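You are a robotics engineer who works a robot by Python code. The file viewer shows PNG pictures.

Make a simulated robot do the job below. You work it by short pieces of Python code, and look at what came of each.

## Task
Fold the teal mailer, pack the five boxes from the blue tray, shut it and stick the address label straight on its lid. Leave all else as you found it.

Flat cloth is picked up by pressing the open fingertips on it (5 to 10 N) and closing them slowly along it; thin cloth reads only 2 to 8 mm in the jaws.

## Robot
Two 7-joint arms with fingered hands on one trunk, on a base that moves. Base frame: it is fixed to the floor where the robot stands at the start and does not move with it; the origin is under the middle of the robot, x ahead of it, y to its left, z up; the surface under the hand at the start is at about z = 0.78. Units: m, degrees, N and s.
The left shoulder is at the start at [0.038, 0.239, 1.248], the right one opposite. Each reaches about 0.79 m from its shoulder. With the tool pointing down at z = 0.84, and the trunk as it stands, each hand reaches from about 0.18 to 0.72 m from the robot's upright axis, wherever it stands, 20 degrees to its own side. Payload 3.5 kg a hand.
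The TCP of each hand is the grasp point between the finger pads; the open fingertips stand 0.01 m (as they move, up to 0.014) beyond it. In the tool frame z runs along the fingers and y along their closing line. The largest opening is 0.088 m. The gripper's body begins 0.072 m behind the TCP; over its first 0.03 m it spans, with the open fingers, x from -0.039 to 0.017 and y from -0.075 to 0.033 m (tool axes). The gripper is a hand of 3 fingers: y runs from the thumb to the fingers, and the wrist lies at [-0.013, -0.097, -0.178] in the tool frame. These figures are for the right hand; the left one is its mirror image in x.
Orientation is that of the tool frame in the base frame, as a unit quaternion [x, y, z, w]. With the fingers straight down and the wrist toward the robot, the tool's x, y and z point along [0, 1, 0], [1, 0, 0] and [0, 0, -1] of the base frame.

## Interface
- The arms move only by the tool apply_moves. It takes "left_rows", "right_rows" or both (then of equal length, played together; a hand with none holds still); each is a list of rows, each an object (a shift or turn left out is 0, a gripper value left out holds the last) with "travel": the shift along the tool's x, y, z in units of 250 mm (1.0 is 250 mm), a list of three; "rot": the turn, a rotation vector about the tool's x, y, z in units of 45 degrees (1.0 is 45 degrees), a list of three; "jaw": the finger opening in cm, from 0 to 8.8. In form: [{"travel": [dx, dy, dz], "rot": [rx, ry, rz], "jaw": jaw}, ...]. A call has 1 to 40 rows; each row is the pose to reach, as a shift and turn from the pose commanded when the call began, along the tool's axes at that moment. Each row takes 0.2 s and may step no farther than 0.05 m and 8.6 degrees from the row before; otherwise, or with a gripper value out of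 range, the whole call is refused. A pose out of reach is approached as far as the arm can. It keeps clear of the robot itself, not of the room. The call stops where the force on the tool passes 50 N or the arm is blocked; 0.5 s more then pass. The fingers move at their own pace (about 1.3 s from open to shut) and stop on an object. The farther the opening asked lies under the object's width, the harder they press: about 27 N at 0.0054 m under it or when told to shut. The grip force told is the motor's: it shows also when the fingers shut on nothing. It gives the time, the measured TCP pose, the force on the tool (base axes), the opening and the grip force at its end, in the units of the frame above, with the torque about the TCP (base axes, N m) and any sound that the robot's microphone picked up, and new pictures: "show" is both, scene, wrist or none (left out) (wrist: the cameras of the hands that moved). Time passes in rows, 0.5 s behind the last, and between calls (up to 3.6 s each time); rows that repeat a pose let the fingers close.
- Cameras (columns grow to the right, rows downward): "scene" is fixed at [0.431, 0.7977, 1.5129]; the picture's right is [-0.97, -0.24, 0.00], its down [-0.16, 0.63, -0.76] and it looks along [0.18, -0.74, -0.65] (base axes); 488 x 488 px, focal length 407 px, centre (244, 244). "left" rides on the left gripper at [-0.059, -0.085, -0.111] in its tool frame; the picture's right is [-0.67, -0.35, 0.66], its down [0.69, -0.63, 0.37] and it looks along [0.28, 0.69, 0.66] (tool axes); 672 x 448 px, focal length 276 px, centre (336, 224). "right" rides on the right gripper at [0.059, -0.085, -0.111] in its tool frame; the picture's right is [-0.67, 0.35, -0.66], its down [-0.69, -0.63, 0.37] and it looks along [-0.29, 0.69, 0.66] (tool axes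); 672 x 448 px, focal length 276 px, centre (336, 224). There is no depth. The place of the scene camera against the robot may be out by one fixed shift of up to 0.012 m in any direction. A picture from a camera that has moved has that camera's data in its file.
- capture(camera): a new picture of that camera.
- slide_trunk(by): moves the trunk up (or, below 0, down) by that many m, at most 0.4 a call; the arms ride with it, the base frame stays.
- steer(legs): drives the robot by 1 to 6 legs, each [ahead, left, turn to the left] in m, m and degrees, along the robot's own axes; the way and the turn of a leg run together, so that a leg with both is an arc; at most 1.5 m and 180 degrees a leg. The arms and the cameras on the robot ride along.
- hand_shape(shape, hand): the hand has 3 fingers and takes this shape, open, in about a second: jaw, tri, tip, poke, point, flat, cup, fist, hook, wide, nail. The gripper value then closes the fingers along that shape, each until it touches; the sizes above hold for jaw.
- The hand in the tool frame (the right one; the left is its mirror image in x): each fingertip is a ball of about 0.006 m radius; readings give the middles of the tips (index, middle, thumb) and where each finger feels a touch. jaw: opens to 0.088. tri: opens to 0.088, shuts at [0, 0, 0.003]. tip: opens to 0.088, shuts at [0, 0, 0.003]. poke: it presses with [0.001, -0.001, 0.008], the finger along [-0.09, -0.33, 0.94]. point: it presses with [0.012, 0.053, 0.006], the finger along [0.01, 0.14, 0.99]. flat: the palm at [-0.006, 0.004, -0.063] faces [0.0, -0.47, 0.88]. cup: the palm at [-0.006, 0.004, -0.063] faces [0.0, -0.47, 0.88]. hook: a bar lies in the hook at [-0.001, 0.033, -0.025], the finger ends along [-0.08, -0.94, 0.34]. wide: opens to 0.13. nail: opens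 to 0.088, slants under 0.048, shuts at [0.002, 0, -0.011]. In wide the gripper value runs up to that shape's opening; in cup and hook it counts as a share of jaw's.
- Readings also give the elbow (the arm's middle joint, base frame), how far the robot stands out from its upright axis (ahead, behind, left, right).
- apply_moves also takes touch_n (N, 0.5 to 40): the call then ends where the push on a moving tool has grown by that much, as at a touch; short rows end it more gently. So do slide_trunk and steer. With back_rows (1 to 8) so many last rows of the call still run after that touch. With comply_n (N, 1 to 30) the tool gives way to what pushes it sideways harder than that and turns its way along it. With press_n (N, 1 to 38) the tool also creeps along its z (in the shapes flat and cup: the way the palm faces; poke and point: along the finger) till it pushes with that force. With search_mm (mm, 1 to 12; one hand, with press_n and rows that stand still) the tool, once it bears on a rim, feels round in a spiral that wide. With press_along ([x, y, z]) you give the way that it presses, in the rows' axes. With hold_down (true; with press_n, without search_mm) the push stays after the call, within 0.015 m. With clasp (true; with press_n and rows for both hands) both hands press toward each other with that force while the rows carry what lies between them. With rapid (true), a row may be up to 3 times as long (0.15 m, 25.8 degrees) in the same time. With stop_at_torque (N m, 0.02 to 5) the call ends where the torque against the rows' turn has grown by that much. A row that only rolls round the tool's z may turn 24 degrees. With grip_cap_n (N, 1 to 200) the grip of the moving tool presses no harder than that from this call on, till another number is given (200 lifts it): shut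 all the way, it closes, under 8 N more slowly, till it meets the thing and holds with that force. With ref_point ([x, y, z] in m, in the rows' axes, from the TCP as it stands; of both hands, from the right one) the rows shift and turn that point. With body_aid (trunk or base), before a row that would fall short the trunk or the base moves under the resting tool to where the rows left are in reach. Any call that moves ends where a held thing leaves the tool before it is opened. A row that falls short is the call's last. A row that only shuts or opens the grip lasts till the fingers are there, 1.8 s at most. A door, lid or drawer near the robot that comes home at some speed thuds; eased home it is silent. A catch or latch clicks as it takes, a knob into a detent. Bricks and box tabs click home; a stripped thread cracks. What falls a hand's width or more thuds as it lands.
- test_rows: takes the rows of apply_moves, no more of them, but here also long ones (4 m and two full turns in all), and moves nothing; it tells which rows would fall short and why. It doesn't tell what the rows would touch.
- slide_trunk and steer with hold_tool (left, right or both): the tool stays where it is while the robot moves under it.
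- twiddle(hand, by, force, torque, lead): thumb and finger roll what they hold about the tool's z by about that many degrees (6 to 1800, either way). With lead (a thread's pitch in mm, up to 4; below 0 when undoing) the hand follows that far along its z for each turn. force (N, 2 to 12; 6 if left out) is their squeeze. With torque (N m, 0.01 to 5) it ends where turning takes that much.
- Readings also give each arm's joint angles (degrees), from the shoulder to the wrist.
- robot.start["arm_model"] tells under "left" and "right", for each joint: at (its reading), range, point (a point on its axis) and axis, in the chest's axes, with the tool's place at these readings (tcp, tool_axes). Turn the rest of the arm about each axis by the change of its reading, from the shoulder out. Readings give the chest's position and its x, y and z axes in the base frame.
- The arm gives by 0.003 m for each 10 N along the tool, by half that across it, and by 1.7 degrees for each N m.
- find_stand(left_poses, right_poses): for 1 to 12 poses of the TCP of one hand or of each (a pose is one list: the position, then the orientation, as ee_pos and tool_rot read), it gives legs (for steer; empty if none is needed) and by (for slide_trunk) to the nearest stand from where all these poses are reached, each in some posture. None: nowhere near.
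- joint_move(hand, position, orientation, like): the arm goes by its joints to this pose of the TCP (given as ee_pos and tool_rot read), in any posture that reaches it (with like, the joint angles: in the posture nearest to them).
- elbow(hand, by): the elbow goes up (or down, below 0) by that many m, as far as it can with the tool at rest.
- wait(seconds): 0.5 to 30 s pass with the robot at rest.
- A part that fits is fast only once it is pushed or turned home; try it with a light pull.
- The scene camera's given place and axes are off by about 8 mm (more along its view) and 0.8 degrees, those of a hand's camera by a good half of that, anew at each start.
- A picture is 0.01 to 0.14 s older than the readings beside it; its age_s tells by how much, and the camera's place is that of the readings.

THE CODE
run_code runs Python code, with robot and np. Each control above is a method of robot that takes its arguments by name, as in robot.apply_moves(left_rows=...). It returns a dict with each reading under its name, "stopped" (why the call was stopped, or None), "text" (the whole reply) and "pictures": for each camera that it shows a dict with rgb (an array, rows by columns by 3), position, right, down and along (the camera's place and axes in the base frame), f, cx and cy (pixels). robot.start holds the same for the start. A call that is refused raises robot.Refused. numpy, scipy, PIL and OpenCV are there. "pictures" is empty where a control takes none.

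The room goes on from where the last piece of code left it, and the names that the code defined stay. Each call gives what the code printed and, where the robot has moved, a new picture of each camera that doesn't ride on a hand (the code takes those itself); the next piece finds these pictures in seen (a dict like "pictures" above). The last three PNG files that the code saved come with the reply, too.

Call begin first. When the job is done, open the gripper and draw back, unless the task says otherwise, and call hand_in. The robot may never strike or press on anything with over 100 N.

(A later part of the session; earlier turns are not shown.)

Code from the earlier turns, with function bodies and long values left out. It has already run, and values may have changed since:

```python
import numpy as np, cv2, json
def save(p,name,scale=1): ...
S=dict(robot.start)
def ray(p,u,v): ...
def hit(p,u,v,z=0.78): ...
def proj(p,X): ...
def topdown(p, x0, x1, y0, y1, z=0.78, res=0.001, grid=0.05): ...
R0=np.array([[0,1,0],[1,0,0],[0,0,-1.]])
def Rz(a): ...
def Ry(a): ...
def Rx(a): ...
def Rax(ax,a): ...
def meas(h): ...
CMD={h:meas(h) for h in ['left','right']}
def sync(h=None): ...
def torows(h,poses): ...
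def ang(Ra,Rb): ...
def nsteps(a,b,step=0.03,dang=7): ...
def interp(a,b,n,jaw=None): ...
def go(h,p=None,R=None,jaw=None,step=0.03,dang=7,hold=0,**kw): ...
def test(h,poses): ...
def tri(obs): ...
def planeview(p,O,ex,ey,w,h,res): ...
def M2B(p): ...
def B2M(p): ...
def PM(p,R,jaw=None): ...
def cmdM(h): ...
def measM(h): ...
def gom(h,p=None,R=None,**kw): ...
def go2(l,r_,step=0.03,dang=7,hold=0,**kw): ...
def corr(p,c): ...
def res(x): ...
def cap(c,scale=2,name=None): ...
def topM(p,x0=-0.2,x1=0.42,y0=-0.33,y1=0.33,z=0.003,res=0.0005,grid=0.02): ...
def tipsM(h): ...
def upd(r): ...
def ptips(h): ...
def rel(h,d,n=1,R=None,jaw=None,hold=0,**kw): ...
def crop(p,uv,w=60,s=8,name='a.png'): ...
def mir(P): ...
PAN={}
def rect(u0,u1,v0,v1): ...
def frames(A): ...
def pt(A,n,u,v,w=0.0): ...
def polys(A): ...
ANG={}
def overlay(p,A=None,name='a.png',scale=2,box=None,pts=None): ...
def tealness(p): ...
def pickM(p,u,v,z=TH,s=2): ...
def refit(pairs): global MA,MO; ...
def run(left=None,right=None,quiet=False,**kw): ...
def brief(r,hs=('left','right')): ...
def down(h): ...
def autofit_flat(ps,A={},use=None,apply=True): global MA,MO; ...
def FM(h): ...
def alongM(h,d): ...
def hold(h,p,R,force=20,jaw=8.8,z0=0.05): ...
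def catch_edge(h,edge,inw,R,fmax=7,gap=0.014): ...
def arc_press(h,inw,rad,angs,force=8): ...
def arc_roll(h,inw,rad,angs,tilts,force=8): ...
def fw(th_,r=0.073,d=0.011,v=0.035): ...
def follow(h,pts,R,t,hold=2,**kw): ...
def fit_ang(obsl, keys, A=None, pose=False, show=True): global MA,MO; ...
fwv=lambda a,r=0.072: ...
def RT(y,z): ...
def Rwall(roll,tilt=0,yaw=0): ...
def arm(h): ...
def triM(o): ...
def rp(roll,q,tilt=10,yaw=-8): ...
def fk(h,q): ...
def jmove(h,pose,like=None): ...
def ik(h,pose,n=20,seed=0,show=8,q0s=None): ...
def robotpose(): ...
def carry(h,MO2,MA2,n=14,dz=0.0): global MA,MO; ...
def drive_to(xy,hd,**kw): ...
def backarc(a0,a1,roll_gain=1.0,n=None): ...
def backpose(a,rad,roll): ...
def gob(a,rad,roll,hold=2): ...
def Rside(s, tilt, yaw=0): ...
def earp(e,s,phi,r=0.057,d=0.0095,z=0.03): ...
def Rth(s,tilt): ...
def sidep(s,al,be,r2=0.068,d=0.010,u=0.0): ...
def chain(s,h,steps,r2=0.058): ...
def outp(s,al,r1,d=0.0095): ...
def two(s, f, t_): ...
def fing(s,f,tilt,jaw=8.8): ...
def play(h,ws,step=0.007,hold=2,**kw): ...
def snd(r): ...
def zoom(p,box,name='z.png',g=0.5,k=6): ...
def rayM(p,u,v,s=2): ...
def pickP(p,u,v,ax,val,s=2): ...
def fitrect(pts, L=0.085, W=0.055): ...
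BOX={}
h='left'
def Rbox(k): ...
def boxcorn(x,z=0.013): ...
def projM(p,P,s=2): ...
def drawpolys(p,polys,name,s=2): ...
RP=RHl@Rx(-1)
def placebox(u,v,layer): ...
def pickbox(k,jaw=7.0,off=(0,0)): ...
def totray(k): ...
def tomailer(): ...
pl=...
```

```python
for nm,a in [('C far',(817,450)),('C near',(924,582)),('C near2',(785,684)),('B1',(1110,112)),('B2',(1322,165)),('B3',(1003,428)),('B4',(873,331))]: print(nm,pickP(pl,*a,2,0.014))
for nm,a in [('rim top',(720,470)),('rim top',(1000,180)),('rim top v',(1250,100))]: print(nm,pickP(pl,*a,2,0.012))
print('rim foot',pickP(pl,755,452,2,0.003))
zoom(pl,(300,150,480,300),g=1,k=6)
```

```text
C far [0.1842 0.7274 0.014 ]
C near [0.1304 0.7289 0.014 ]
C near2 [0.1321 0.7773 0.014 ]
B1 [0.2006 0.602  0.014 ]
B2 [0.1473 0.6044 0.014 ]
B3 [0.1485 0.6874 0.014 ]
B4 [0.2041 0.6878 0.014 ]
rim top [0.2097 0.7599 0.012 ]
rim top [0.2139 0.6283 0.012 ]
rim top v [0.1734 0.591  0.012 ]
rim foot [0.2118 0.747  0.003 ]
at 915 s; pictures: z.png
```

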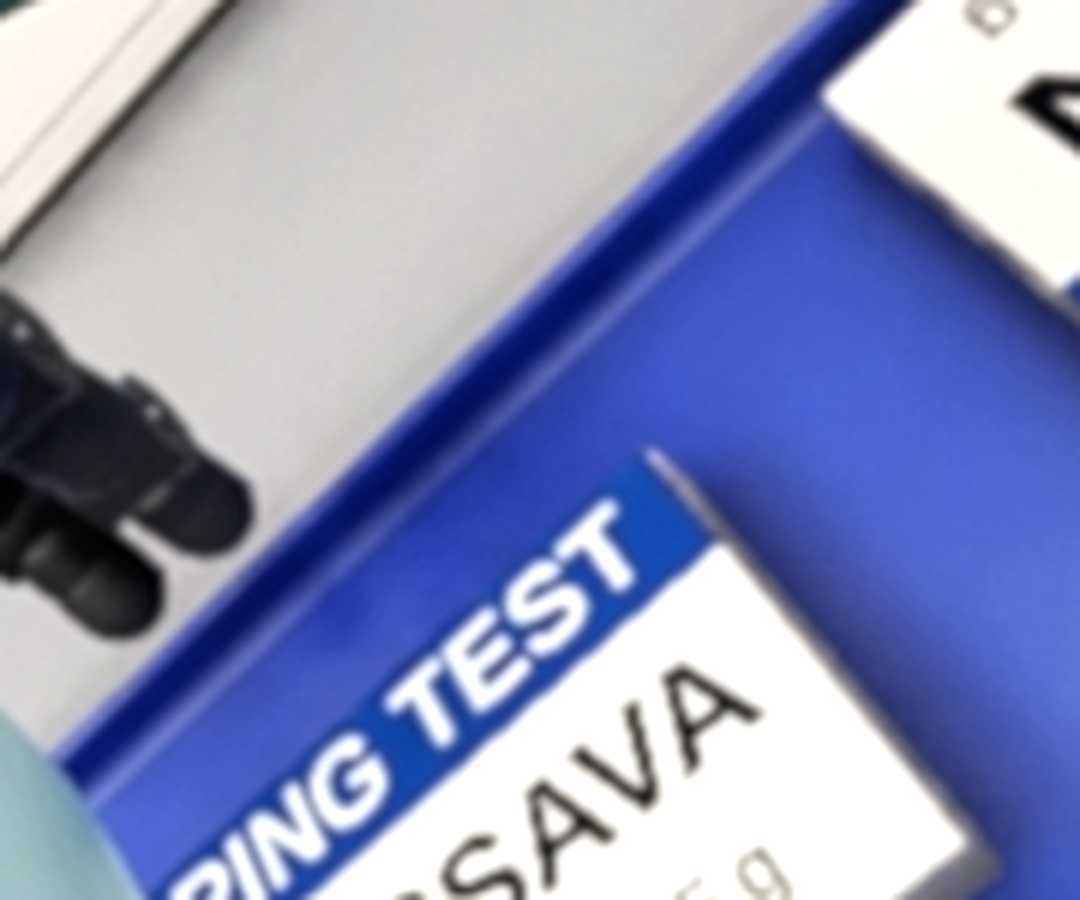

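```python
BOX['CASSAVA']=np.array([0.1575,0.771,88.3]); BOX['BRAN']=np.array([0.175,0.6455,88.5])
if pickbox('CASSAVA',jaw=6.8) and tomailer():
    if placebox(0.015,0.042,1):
        pl=cap('left',name='placed.png')
        del BOX['CASSAVA']
        pl=totray('BRAN')
```

```text
t=917.9 | L pM=[0.157, 0.7703, 0.0135] FM=[1.0, 0.5, 1.6] w=0.0691 g=0.0 
left tips [[0.1973, 0.7642, 0.0113], [0.197, 0.7792, 0.0106], [0.1161, 0.7709, 0.0103]] touch [None, [0.1989, 0.7759, 0.004], [0.1135, 0.771, 0.0039]]
t=919.5 | L pM=[0.1566, 0.7702, 0.0137] FM=[-0.6, -0.2, 2.9] w=0.0494 g=10.3 
left tips [[0.1854, 0.7638, 0.0111], [0.1854, 0.7779, 0.0113], [0.1241, 0.7717, 0.0108]] touch [[0.1816, 0.7645, 0.011], [0.1821, 0.7778, 0.0116], [0.1244, 0.7704, 0.0079]]
t=922.0 | L pM=[0.1579, 0.7712, 0.0801] FM=[-0.5, -0.1, -0.1] w=0.0494 g=9.8 
left tips [[0.1866, 0.7648, 0.0777], [0.1867, 0.7789, 0.0778], [0.125, 0.7712, 0.0763]] touch [[0.1834, 0.765, 0.0777], [0.1832, 0.7799, 0.0771], [0.1298, 0.7711, 0.0775]]
t=928.7 | L pM=[-0.0058, 0.0481, 0.1511] FM=[-0.4, 0.3, -0.2] w=0.0495 g=9.7 | R pM=[-0.0823, -0.2965, 0.2008] FM=[-0.1, -0.4, 0.3] w=0.0299 g=0.1 
[-0.0788, -0.1473, -18.7] [-0.415 -0.041  0.   ]
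left tips [[-0.0109, 0.0188, 0.1477], [0.0031, 0.0185, 0.1487], [-0.006, 0.081, 0.1473]] touch [[-0.0112, 0.0227, 0.1485], [0.0025, 0.0231, 0.1487], [-0.0052, 0.0768, 0.1477]]
t=931.0 | L pM=[0.013, 0.0426, 0.035] FM=[-0.3, 0.6, 0.4] w=0.0495 g=9.8 
t=933.0 STOP: stopped in row 8 (left hand): the force on the tool changed by as much as was asked; the commanded pose now lies on the row's line, as far along as th | L pM=[0.012, 0.043, 0.0234] FM=[-0.2, 0.4, 0.4] w=0.0495 g=10.2 
left tips [[0.0058, 0.0139, 0.0196], [0.0213, 0.0142, 0.0205], [0.0118, 0.0761, 0.0204]] touch [[0.0064, 0.0177, 0.0205], [0.0203, 0.0177, 0.0212], [0.0116, 0.0722, 0.0207]]
t=934.5 | L pM=[0.0147, 0.0419, 0.022] FM=[-0.0, -0.1, 0.1] w=0.0681 g=0.1 
left tips [[0.0087, 0.0025, 0.0186], [0.0238, 0.0032, 0.019], [0.0152, 0.0813, 0.0178]] touch None
t=937.0 | L pM=[0.0177, 0.0411, 0.141] FM=[0.0, -0.4, 0.2] w=0.0685 g=0.2 
t=941.6 | L pM=[0.0132, 0.6423, 0.1498] FM=[0.1, -0.1, 0.4] w=0.0685 g=0.0 | R pM=[-0.0732, 0.2482, 0.2009] FM=[0.2, -0.3, 0.9] w=0.0299 g=0.1 
[0.1008, 0.3654, -19.3] [-0.403  0.502  0.   ]
t=945.9 | L pM=[0.1743, 0.6457, 0.0443] FM=[-0.1, -0.1, -0.8] w=0.0707 g=0.0
at 946 s; pictures: scene, placed.png, left.png
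```

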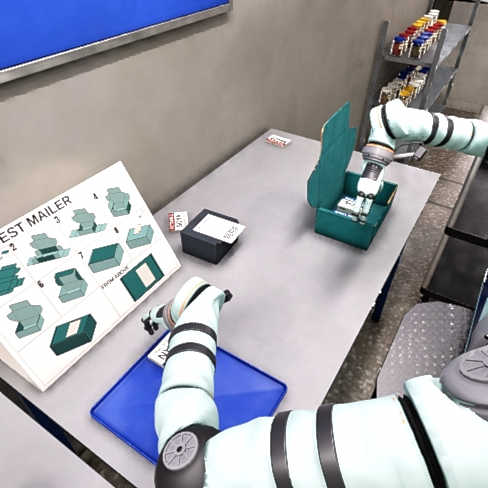

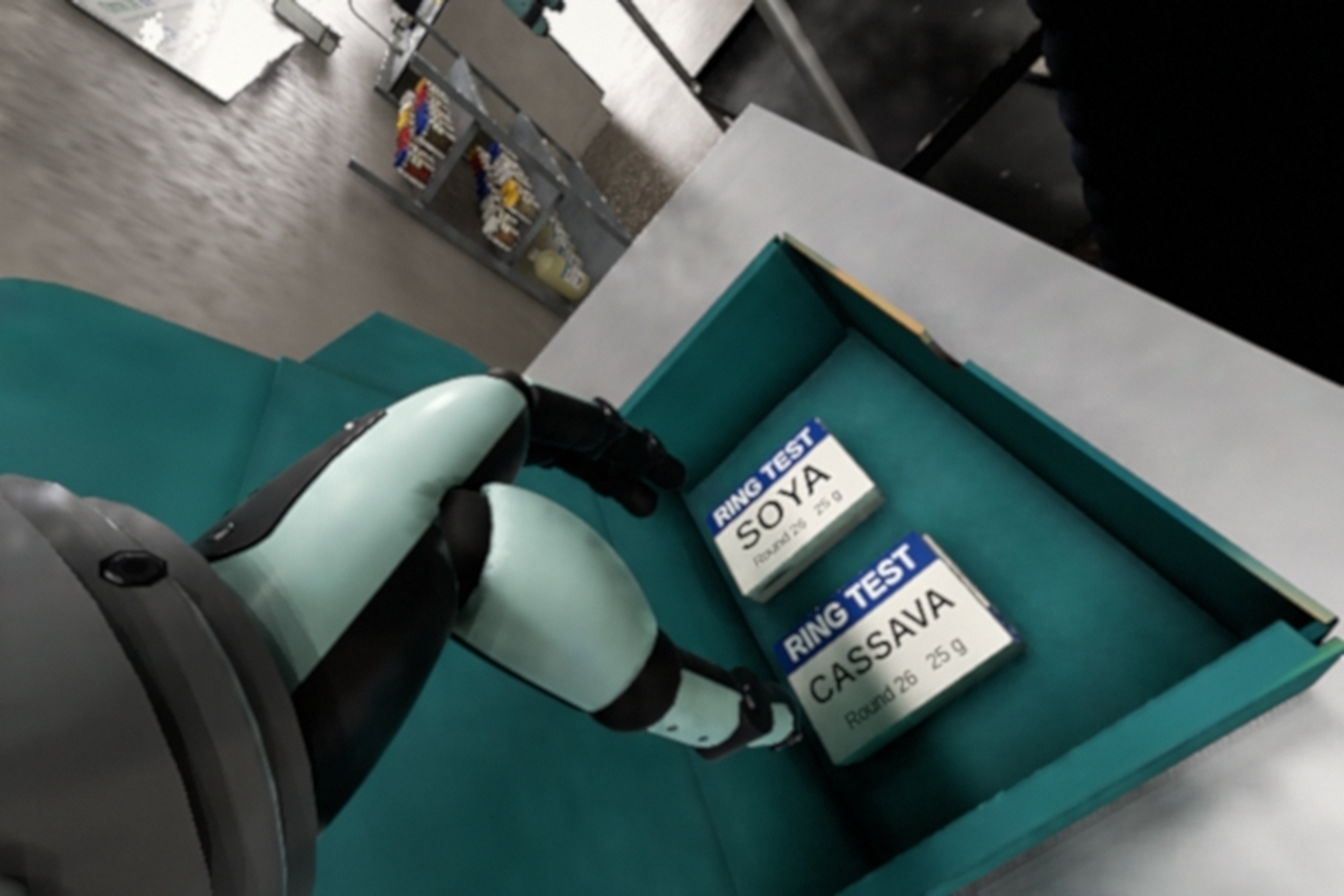

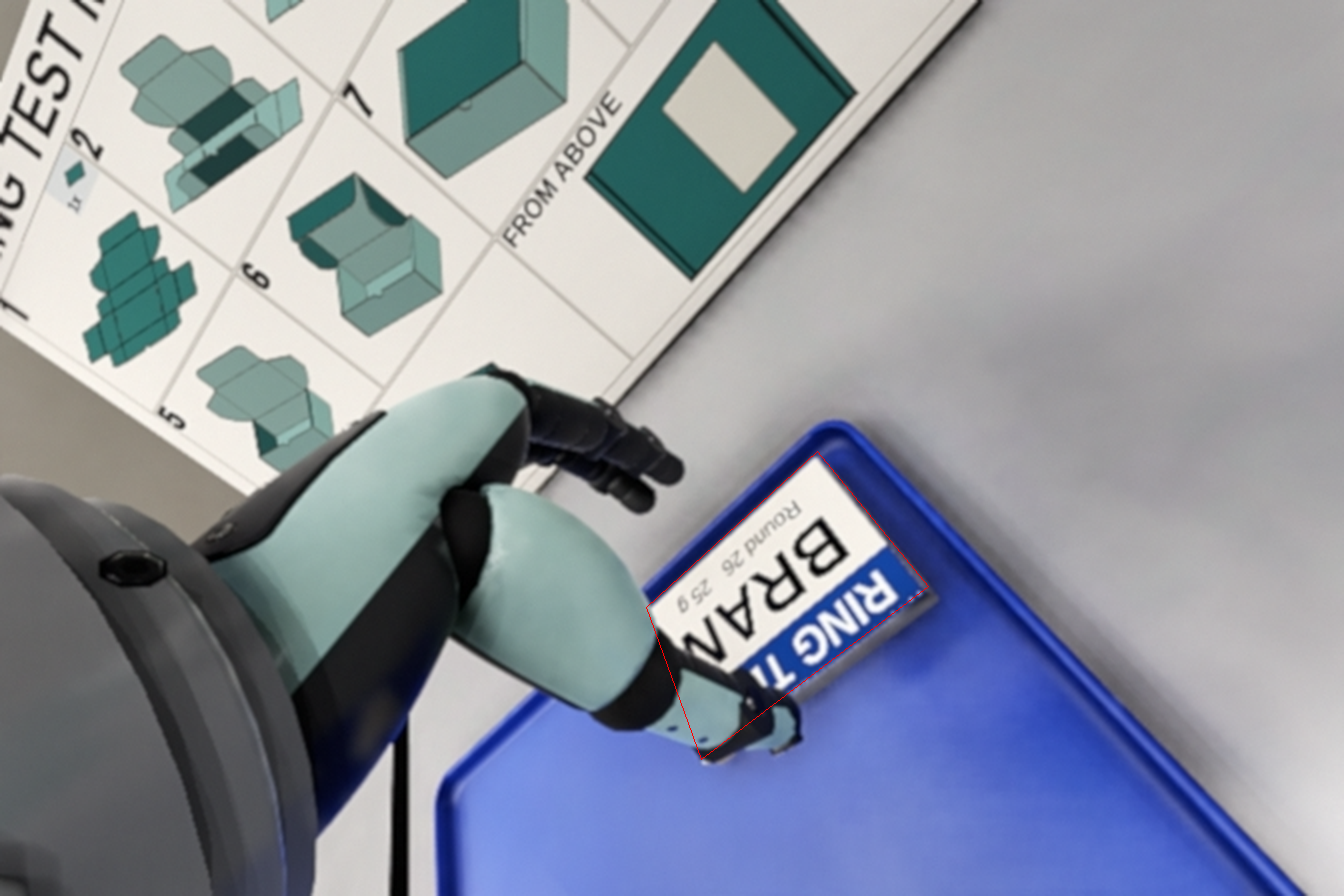

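```python
BOARD2=pl
k='BRAN'; R=Rbox(k)@Rx(-1); c=BOX[k][:2].copy()
gom(h,[c[0],c[1],0.035],R,jaw=1.5,hold=4,quiet=True)
r=gom(h,[c[0],c[1],0.018],R,jaw=1.5,step=0.002,touch_n=1.5); ptips(h)
r=run(left=[CMD[h]]*3,press_n=2,press_along=down(h)); ptips(h)
r=rel(h,[-0.03,0.008,0],n=10,press_n=2,press_along=down(h)); ptips(h)
r=rel(h,[0,0,0.025],n=4,hold=1)
gom(h,[c[0]-0.03,c[1]+0.008,0.045],R,jaw=7.0,hold=3,quiet=True)
pl=cap('left'); drawpolys(pl,[boxcorn(BOX[k]+[-0.03,0.008,0],0.014)],'left.png')
```

```text
t=949.4 STOP: stopped in row 8 (left hand): the force on the tool changed by as much as was asked; the commanded pose now lies on the row's line, as far along as th | L pM=[0.1755, 0.6459, 0.0238] FM=[0.5, -0.3, 0.8] w=0.0161 g=0.0 
left tips [[0.1884, 0.6403, 0.0203], [0.1888, 0.6549, 0.0203], [0.1616, 0.6458, 0.0212]] touch [None, None, [0.1586, 0.6438, 0.0133]]
t=950.5 | L pM=[0.1751, 0.6458, 0.0242] FM=[-0.3, 0.2, 2.2] w=0.0136 g=0.1 
left tips [[0.1881, 0.6402, 0.0207], [0.1884, 0.6548, 0.0207], [0.161, 0.646, 0.0206]] touch [None, None, [0.1577, 0.6425, 0.0143]]
t=952.9 | L pM=[0.1448, 0.6533, 0.0232] FM=[-0.3, -0.3, -0.7] w=0.0144 g=0.1 
left tips [[0.1592, 0.6465, 0.0204], [0.1581, 0.6622, 0.0197], [0.1293, 0.654, 0.0196]] touch [[0.1582, 0.6438, 0.0137], None, None]
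t=953.9 | L pM=[0.1467, 0.6532, 0.047] FM=[0.5, 0.1, -0.7] w=0.0143 g=0.0
at 955 s; pictures: scene, left.png
```

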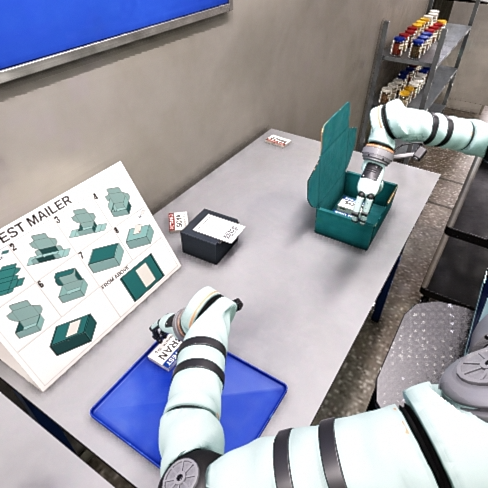

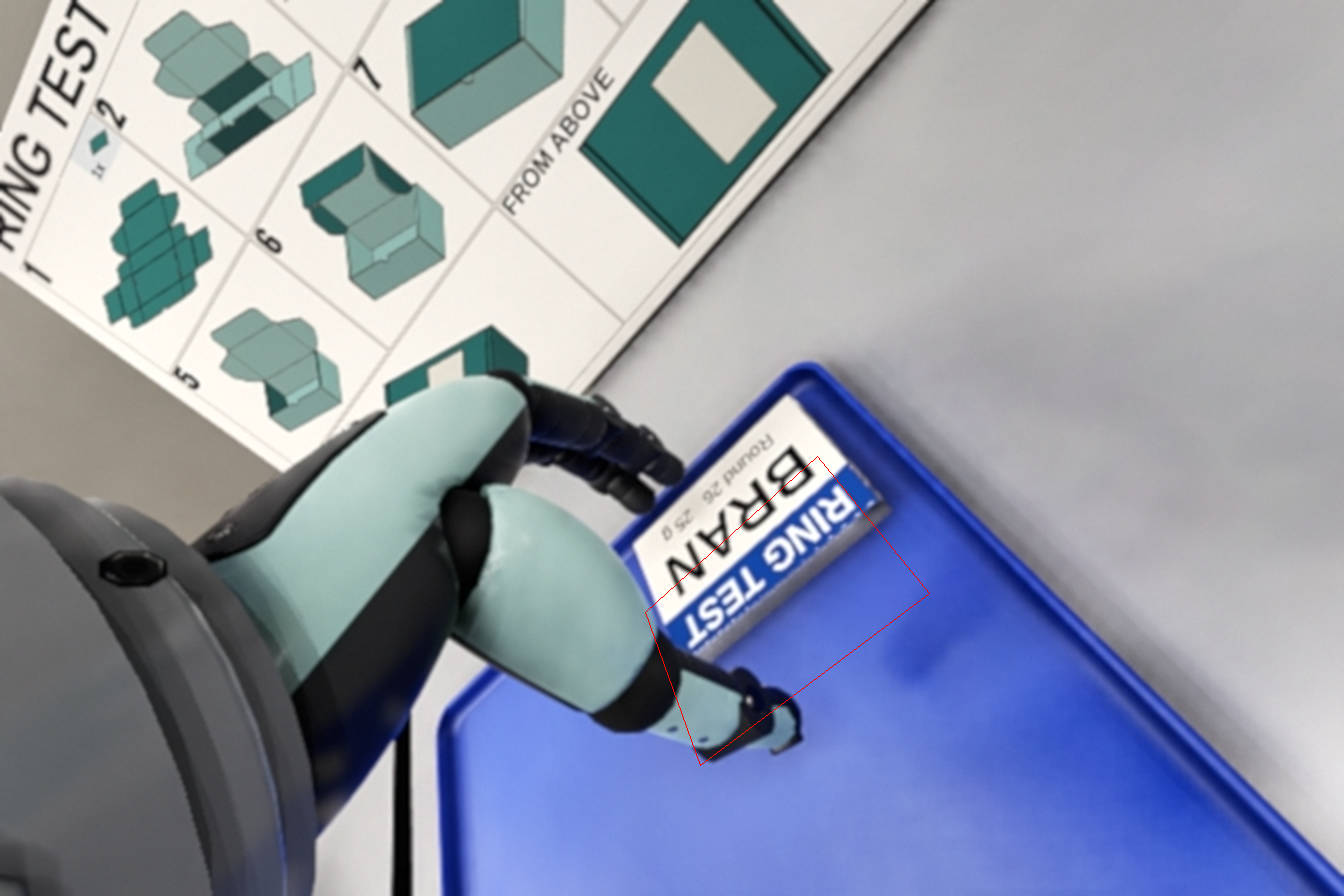

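```python
q=[pickP(pl,*a,2,0.014) for a in [(790,395),(884,497),(633,545)]]; print(q)
print([pickP(pl,*a,2,0.012) for a in [(720,440),(650,510)]])
ue=(q[0][0]+q[2][0])/2; vc=(q[0][1]+q[2][1])/2
R=Rbox(k)@Rx(2)
gom(h,[ue+0.0035-0.041,vc,0.032],R,jaw=7.0,hold=1); ptips(h)
r=gom(h,[ue+0.0035-0.041,vc,0.014],R,jaw=7.0,step=0.002,touch_n=2); ptips(h)
pl=cap('left')
```

```text
[array([0.1994, 0.6033, 0.014 ]), array([0.1451, 0.6036, 0.014 ]), array([0.202, 0.689, 0.014])]
[array([0.2106, 0.6347, 0.012 ]), array([0.211 , 0.6762, 0.012 ])]
t=955.8 | L pM=[0.1621, 0.6469, 0.0324] FM=[0.6, -0.6, -0.2] w=0.0697 g=0.1 
left tips [[0.202, 0.6411, 0.0277], [0.202, 0.655, 0.028], [0.1196, 0.6477, 0.0308]] touch None
t=958.2 STOP: stopped in row 10 (left hand): the force on the tool changed by as much as was asked; the commanded pose now lies on the row's line, as far along as t | L pM=[0.1627, 0.6468, 0.0184] FM=[0.2, 0.5, -0.5] w=0.0703 g=0.1 
left tips [[0.2038, 0.6406, 0.0137], [0.2035, 0.6545, 0.0142], [0.1202, 0.6476, 0.0168]] touch None
at 958 s; pictures: scene, left.png
```

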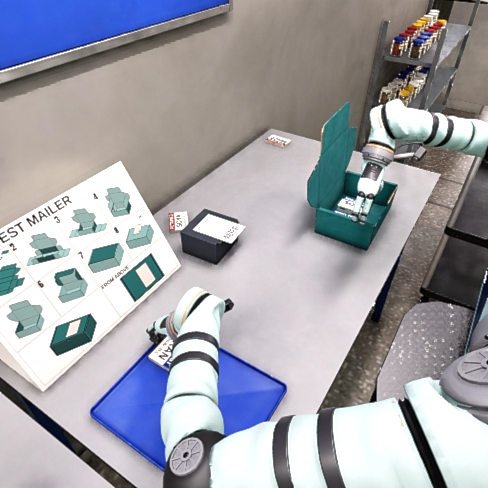

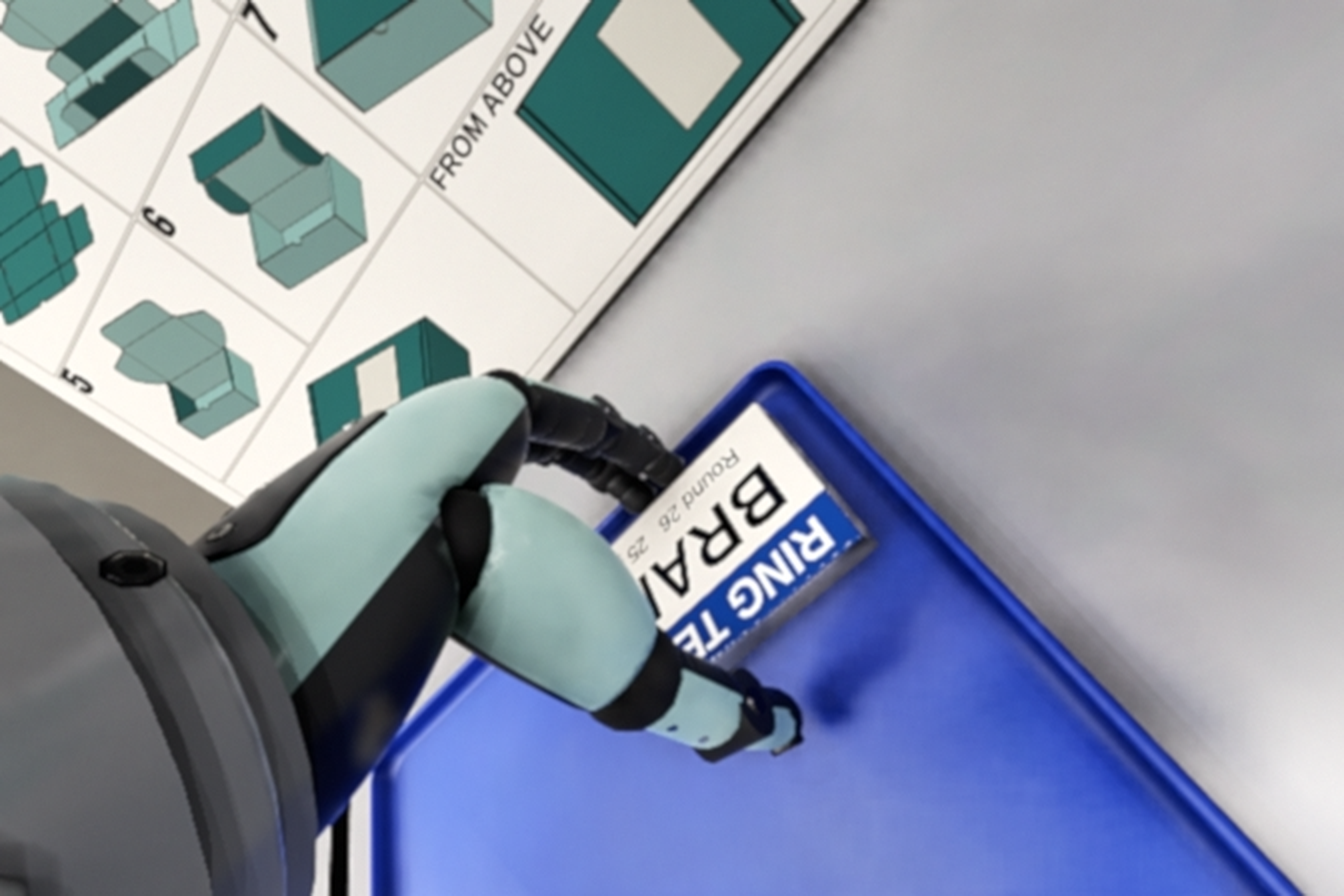

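```python
r=rel(h,[-0.008,0,-0.001],n=4,hold=1); ptips(h)
r=rel(h,[-0.02,0,-0.001],n=6,hold=1); ptips(h)
p_=measM(h)[0]
r=rel(h,[0.003,0,0.002],n=1,quiet=True)
gom(h,[p_[0]+0.01,p_[1],0.045],Rbox(k)@Rx(-1),jaw=7.0,step=0.01,hold=1)
pl=cap('left')
```

```text
t=959.4 | L pM=[0.1566, 0.6483, 0.0176] FM=[-0.2, 0.0, -1.0] w=0.0706 g=0.1 
left tips [[0.1977, 0.6421, 0.0129], [0.1974, 0.656, 0.0134], [0.1141, 0.649, 0.016]] touch None
t=961.0 | L pM=[0.1349, 0.647, 0.0162] FM=[-0.6, -0.1, -0.1] w=0.0706 g=0.0 
left tips [[0.176, 0.6408, 0.0116], [0.1757, 0.6547, 0.012], [0.0924, 0.6478, 0.0145]] touch None
t=962.6 | L pM=[0.1461, 0.6457, 0.0443] FM=[-0.4, -0.3, 0.0] w=0.0706 g=0.1
at 963 s; pictures: scene, left.png
```

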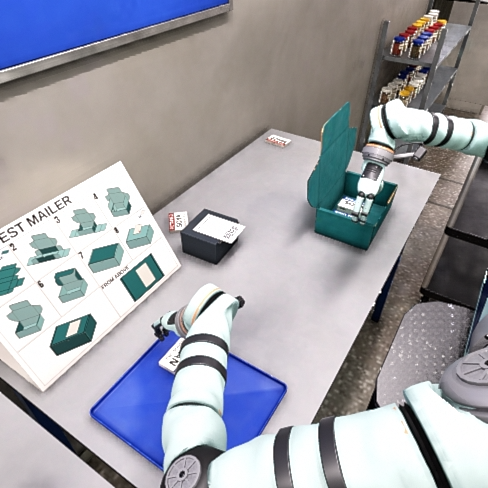

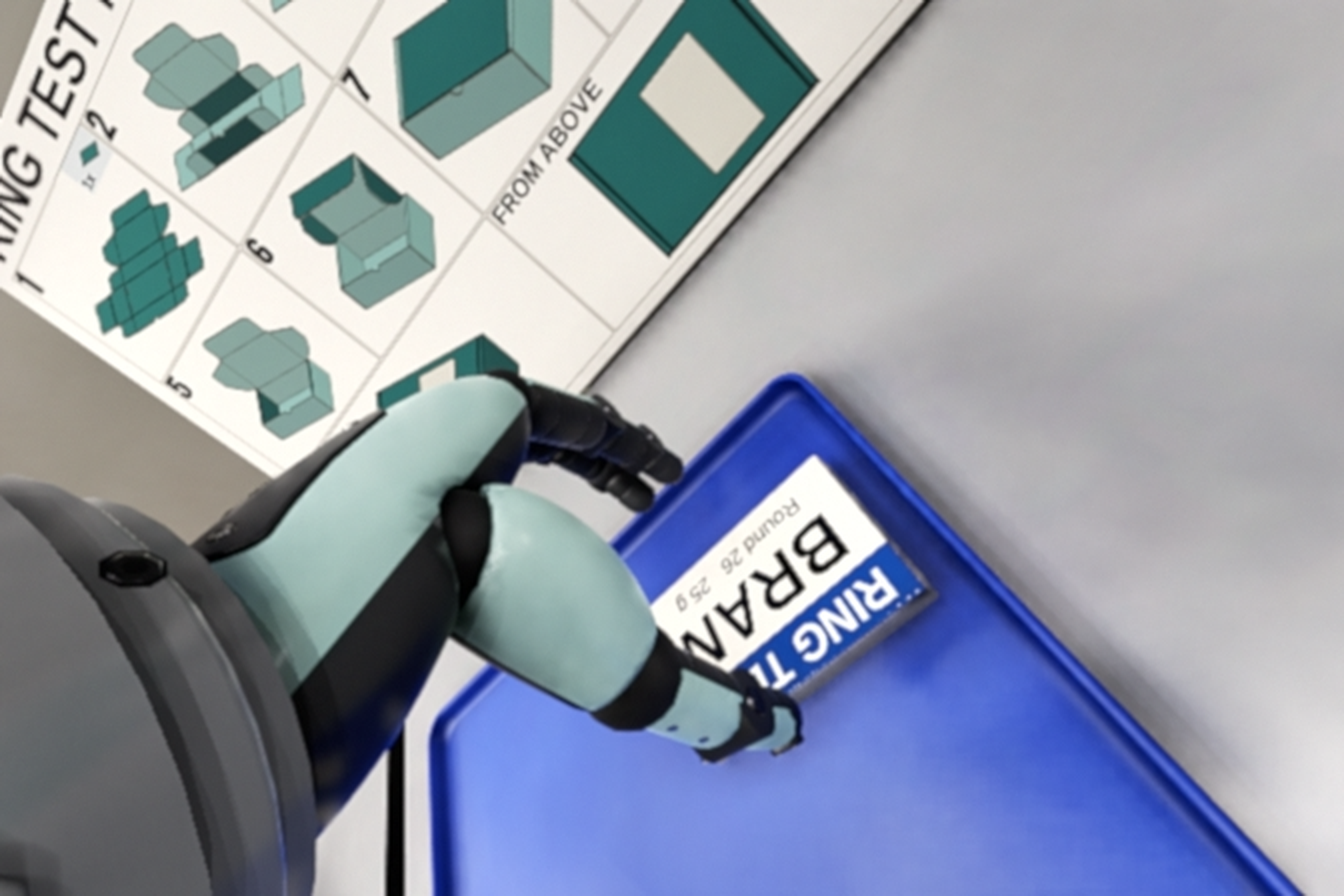

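```python
pts=[(0,pickP(pl,815,454,2,0.014)[:2]),(1,pickP(pl,927,587,2,0.014)[:2]),(2,pickP(pl,704,762,2,0.014)[:2])]
x,e=fitrect(pts); print(x,e); BOX['BRAN']=x
if e<0.003 and pickbox('BRAN') and tomailer():
    if placebox(0.015,-0.042,2):
        gom(h,[0.0,0.06,0.15],RP,step=0.03,hold=1)
        pl=cap('left',name='placed.png'); pr=cap('right')
```

```text
[ 0.14536926  0.64508903 89.31275608] 0.0003278307557928769
t=965.6 | L pM=[0.1443, 0.6449, 0.0126] FM=[0.7, 0.1, 1.6] w=0.0705 g=0.0 
left tips [[0.1857, 0.6394, 0.0097], [0.1851, 0.6534, 0.0101], [0.1037, 0.6451, 0.0094]] touch [None, [0.1859, 0.6529, 0.0034], None]
t=967.1 | L pM=[0.1441, 0.645, 0.0131] FM=[-0.5, 0.1, 3.8] w=0.0511 g=10.0 
left tips [[0.174, 0.6402, 0.0104], [0.1752, 0.6533, 0.0102], [0.112, 0.6451, 0.0104]] touch [[0.1703, 0.64, 0.01], [0.1713, 0.6538, 0.0101], [0.1129, 0.6446, 0.0086]]
t=969.6 | L pM=[0.1448, 0.6457, 0.0804] FM=[-0.5, 0.2, 0.5] w=0.0510 g=9.9 
left tips [[0.1748, 0.6409, 0.078], [0.1759, 0.654, 0.0778], [0.1127, 0.6458, 0.0774]] touch [[0.1724, 0.6405, 0.0779], [0.1724, 0.654, 0.0778], [0.1168, 0.6461, 0.0777]]
t=976.2 | L pM=[-0.0044, 0.0777, 0.1505] FM=[-0.1, -0.4, -0.2] w=0.0490 g=9.1 | R pM=[-0.0662, -0.2762, 0.2] FM=[0.3, -0.4, -0.3] w=0.0299 g=0.0 
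[-0.0609, -0.139, -17.5] [-0.4   -0.028  0.   ]
left tips [[-0.0084, 0.0475, 0.148], [0.0073, 0.0466, 0.1485], [-0.005, 0.1089, 0.1481]] touch [[-0.009, 0.0506, 0.148], [0.0063, 0.0509, 0.1477], [-0.0051, 0.1049, 0.1482]]
t=979.6 | L pM=[0.015, -0.0436, 0.0466] FM=[-0.4, -0.0, -0.2] w=0.0490 g=9.7 
t=981.7 STOP: stopped in row 8 (left hand): the force on the tool changed by as much as was asked; the commanded pose now lies on the row's line, as far along as th | L pM=[0.014, -0.0427, 0.0334] FM=[0.9, -0.0, 1.5] w=0.0490 g=9.3 
left tips [[0.0092, -0.0728, 0.0307], [0.0248, -0.0741, 0.0313], [0.0142, -0.0115, 0.0312]] touch [[0.0091, -0.0697, 0.0301], [0.0243, -0.0697, 0.0308], [0.0145, -0.0147, 0.0313]]
t=982.9 | L pM=[0.0155, -0.0416, 0.034] FM=[0.1, -0.0, -0.2] w=0.0645 g=0.0 
left tips [[0.0102, -0.0804, 0.032], [0.0246, -0.0806, 0.0313], [0.0153, -0.0014, 0.0316]] touch None
t=985.2 | L pM=[0.0163, -0.0412, 0.1407] FM=[0.2, -0.2, -0.3] w=0.0645 g=0.0 
t=986.7 | L pM=[0.0022, 0.0611, 0.1509] FM=[-0.3, 1.2, 0.0] w=0.0645 g=0.1
at 987 s; pictures: scene, placed.png, right.png
```

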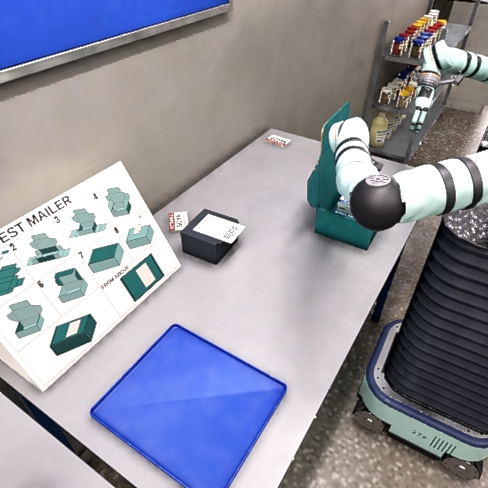

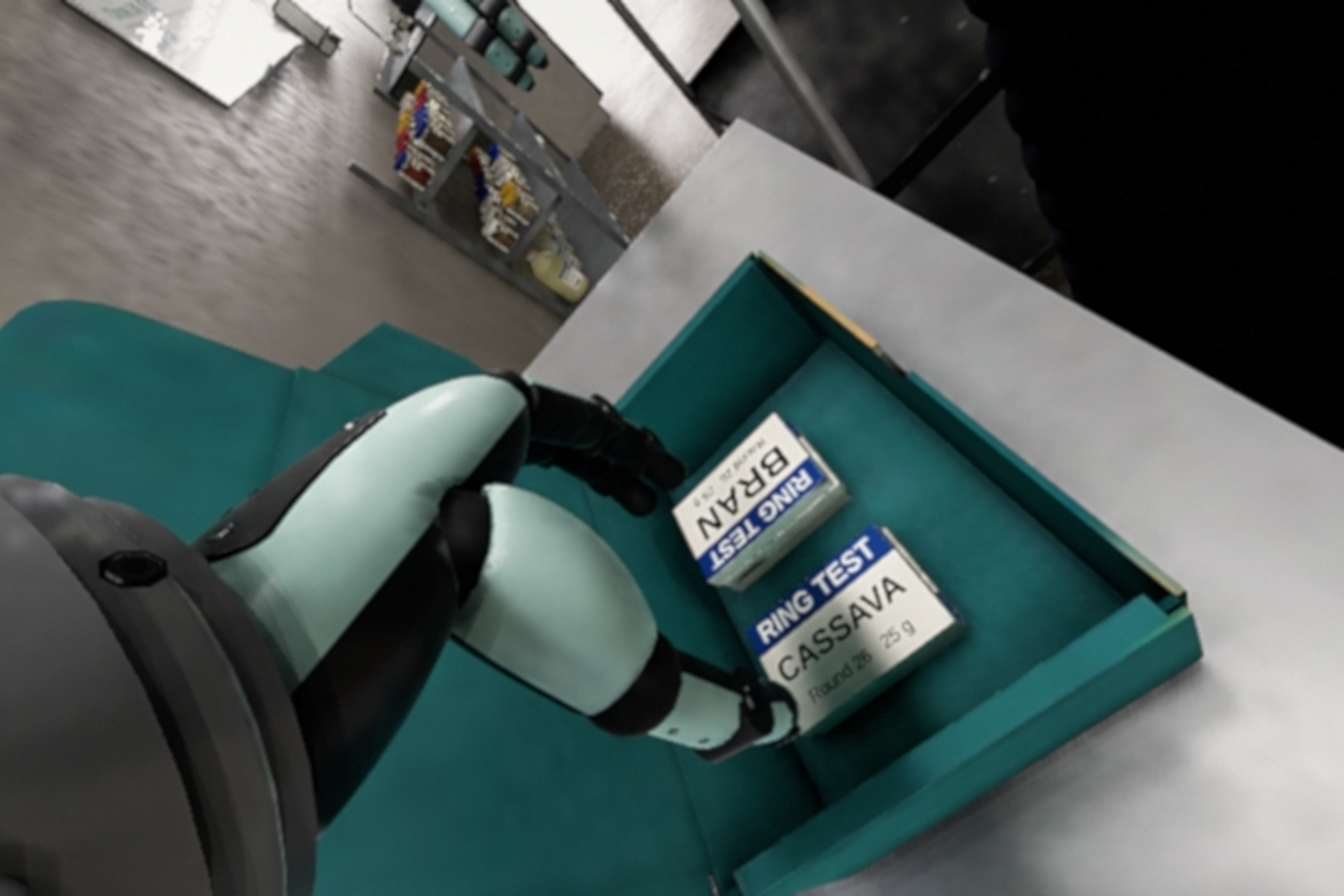

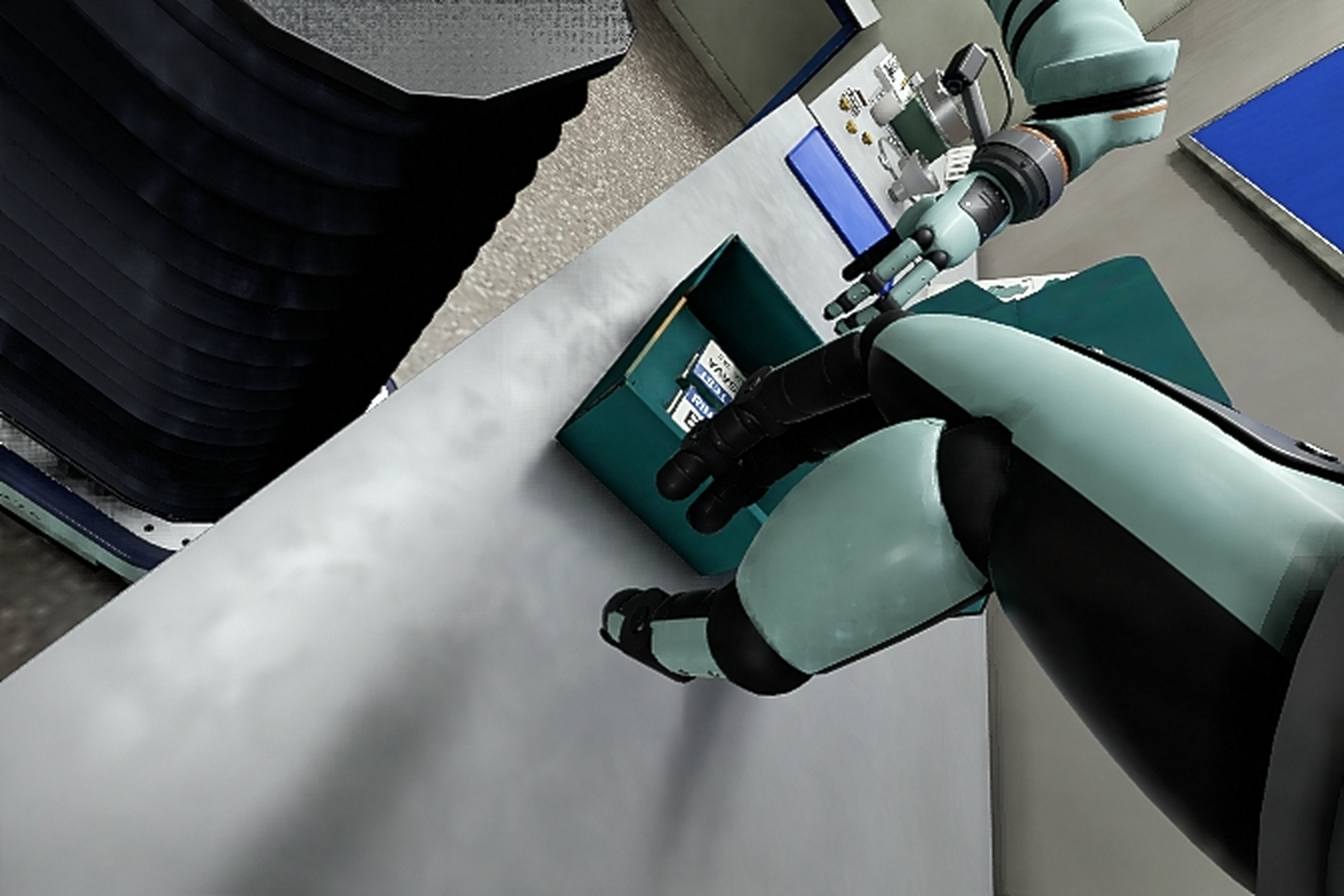

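```python
for k_ in ['lid','tuck','WL','WR','B','F']: print(k_,PAN[k_])
gom('left',[-0.06,0.24,0.24],Rz(-60)@R0@Rx(-20),step=0.03,jaw=3.0,quiet=True,hold=1)
gom('right',[-0.06,-0.24,0.24],Rz(60)@R0@Rx(-20),step=0.03,jaw=3.0,hold=1)
print(measM('left')[1][:,2])
pl=cap('left'); pr=cap('right')
A=dict(ANG); A['B']=85; A['lid']=1
overlay(pl,A,'ol.png'); overlay(pr,A,'or.png')
```

```text
lid ('B', (0.16, 0), (1, 0), [(0.16, -0.107), (0.308, -0.107), (0.308, 0.107), (0.16, 0.107)])
tuck ('lid', (0.308, 0), (1, 0), [(0.308, -0.102), (0.368, -0.102), (0.381, -0.097), (0.386, -0.084), (0.386, 0.084), (0.381, 0.097), (0.368, 0.102), (0.308, 0.102)])
WL ('lid', (0, 0.107), (0, 1), [(0.162, 0.107), (0.165, 0.122), (0.174, 0.14), (0.196, 0.162), (0.224, 0.181), (0.276, 0.181), (0.301, 0.107)])
WR ('lid', (0, -0.107), (0, -1), [(0.162, -0.107), (0.165, -0.122), (0.174, -0.14), (0.196, -0.162), (0.224, -0.181), (0.276, -0.181), (0.301, -0.107)])
B ('base', (0.076, 0), (1, 0), [(0.076, -0.115), (0.16, -0.115), (0.16, 0.115), (0.076, 0.115)])
F ('base', (-0.076, 0), (-1, 0), [(-0.16, -0.115), (-0.076, -0.115), (-0.076, 0.115), (-0.16, 0.115)])
t=991.3 | R pM=[-0.0627, -0.2403, 0.2419] FM=[0.2, -0.0, -0.3] w=0.0299 g=0.1 
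[ 0.1704263  -0.29916289 -0.93885912]
at 991 s; pictures: scene, right.png, ol.png, or.png
```

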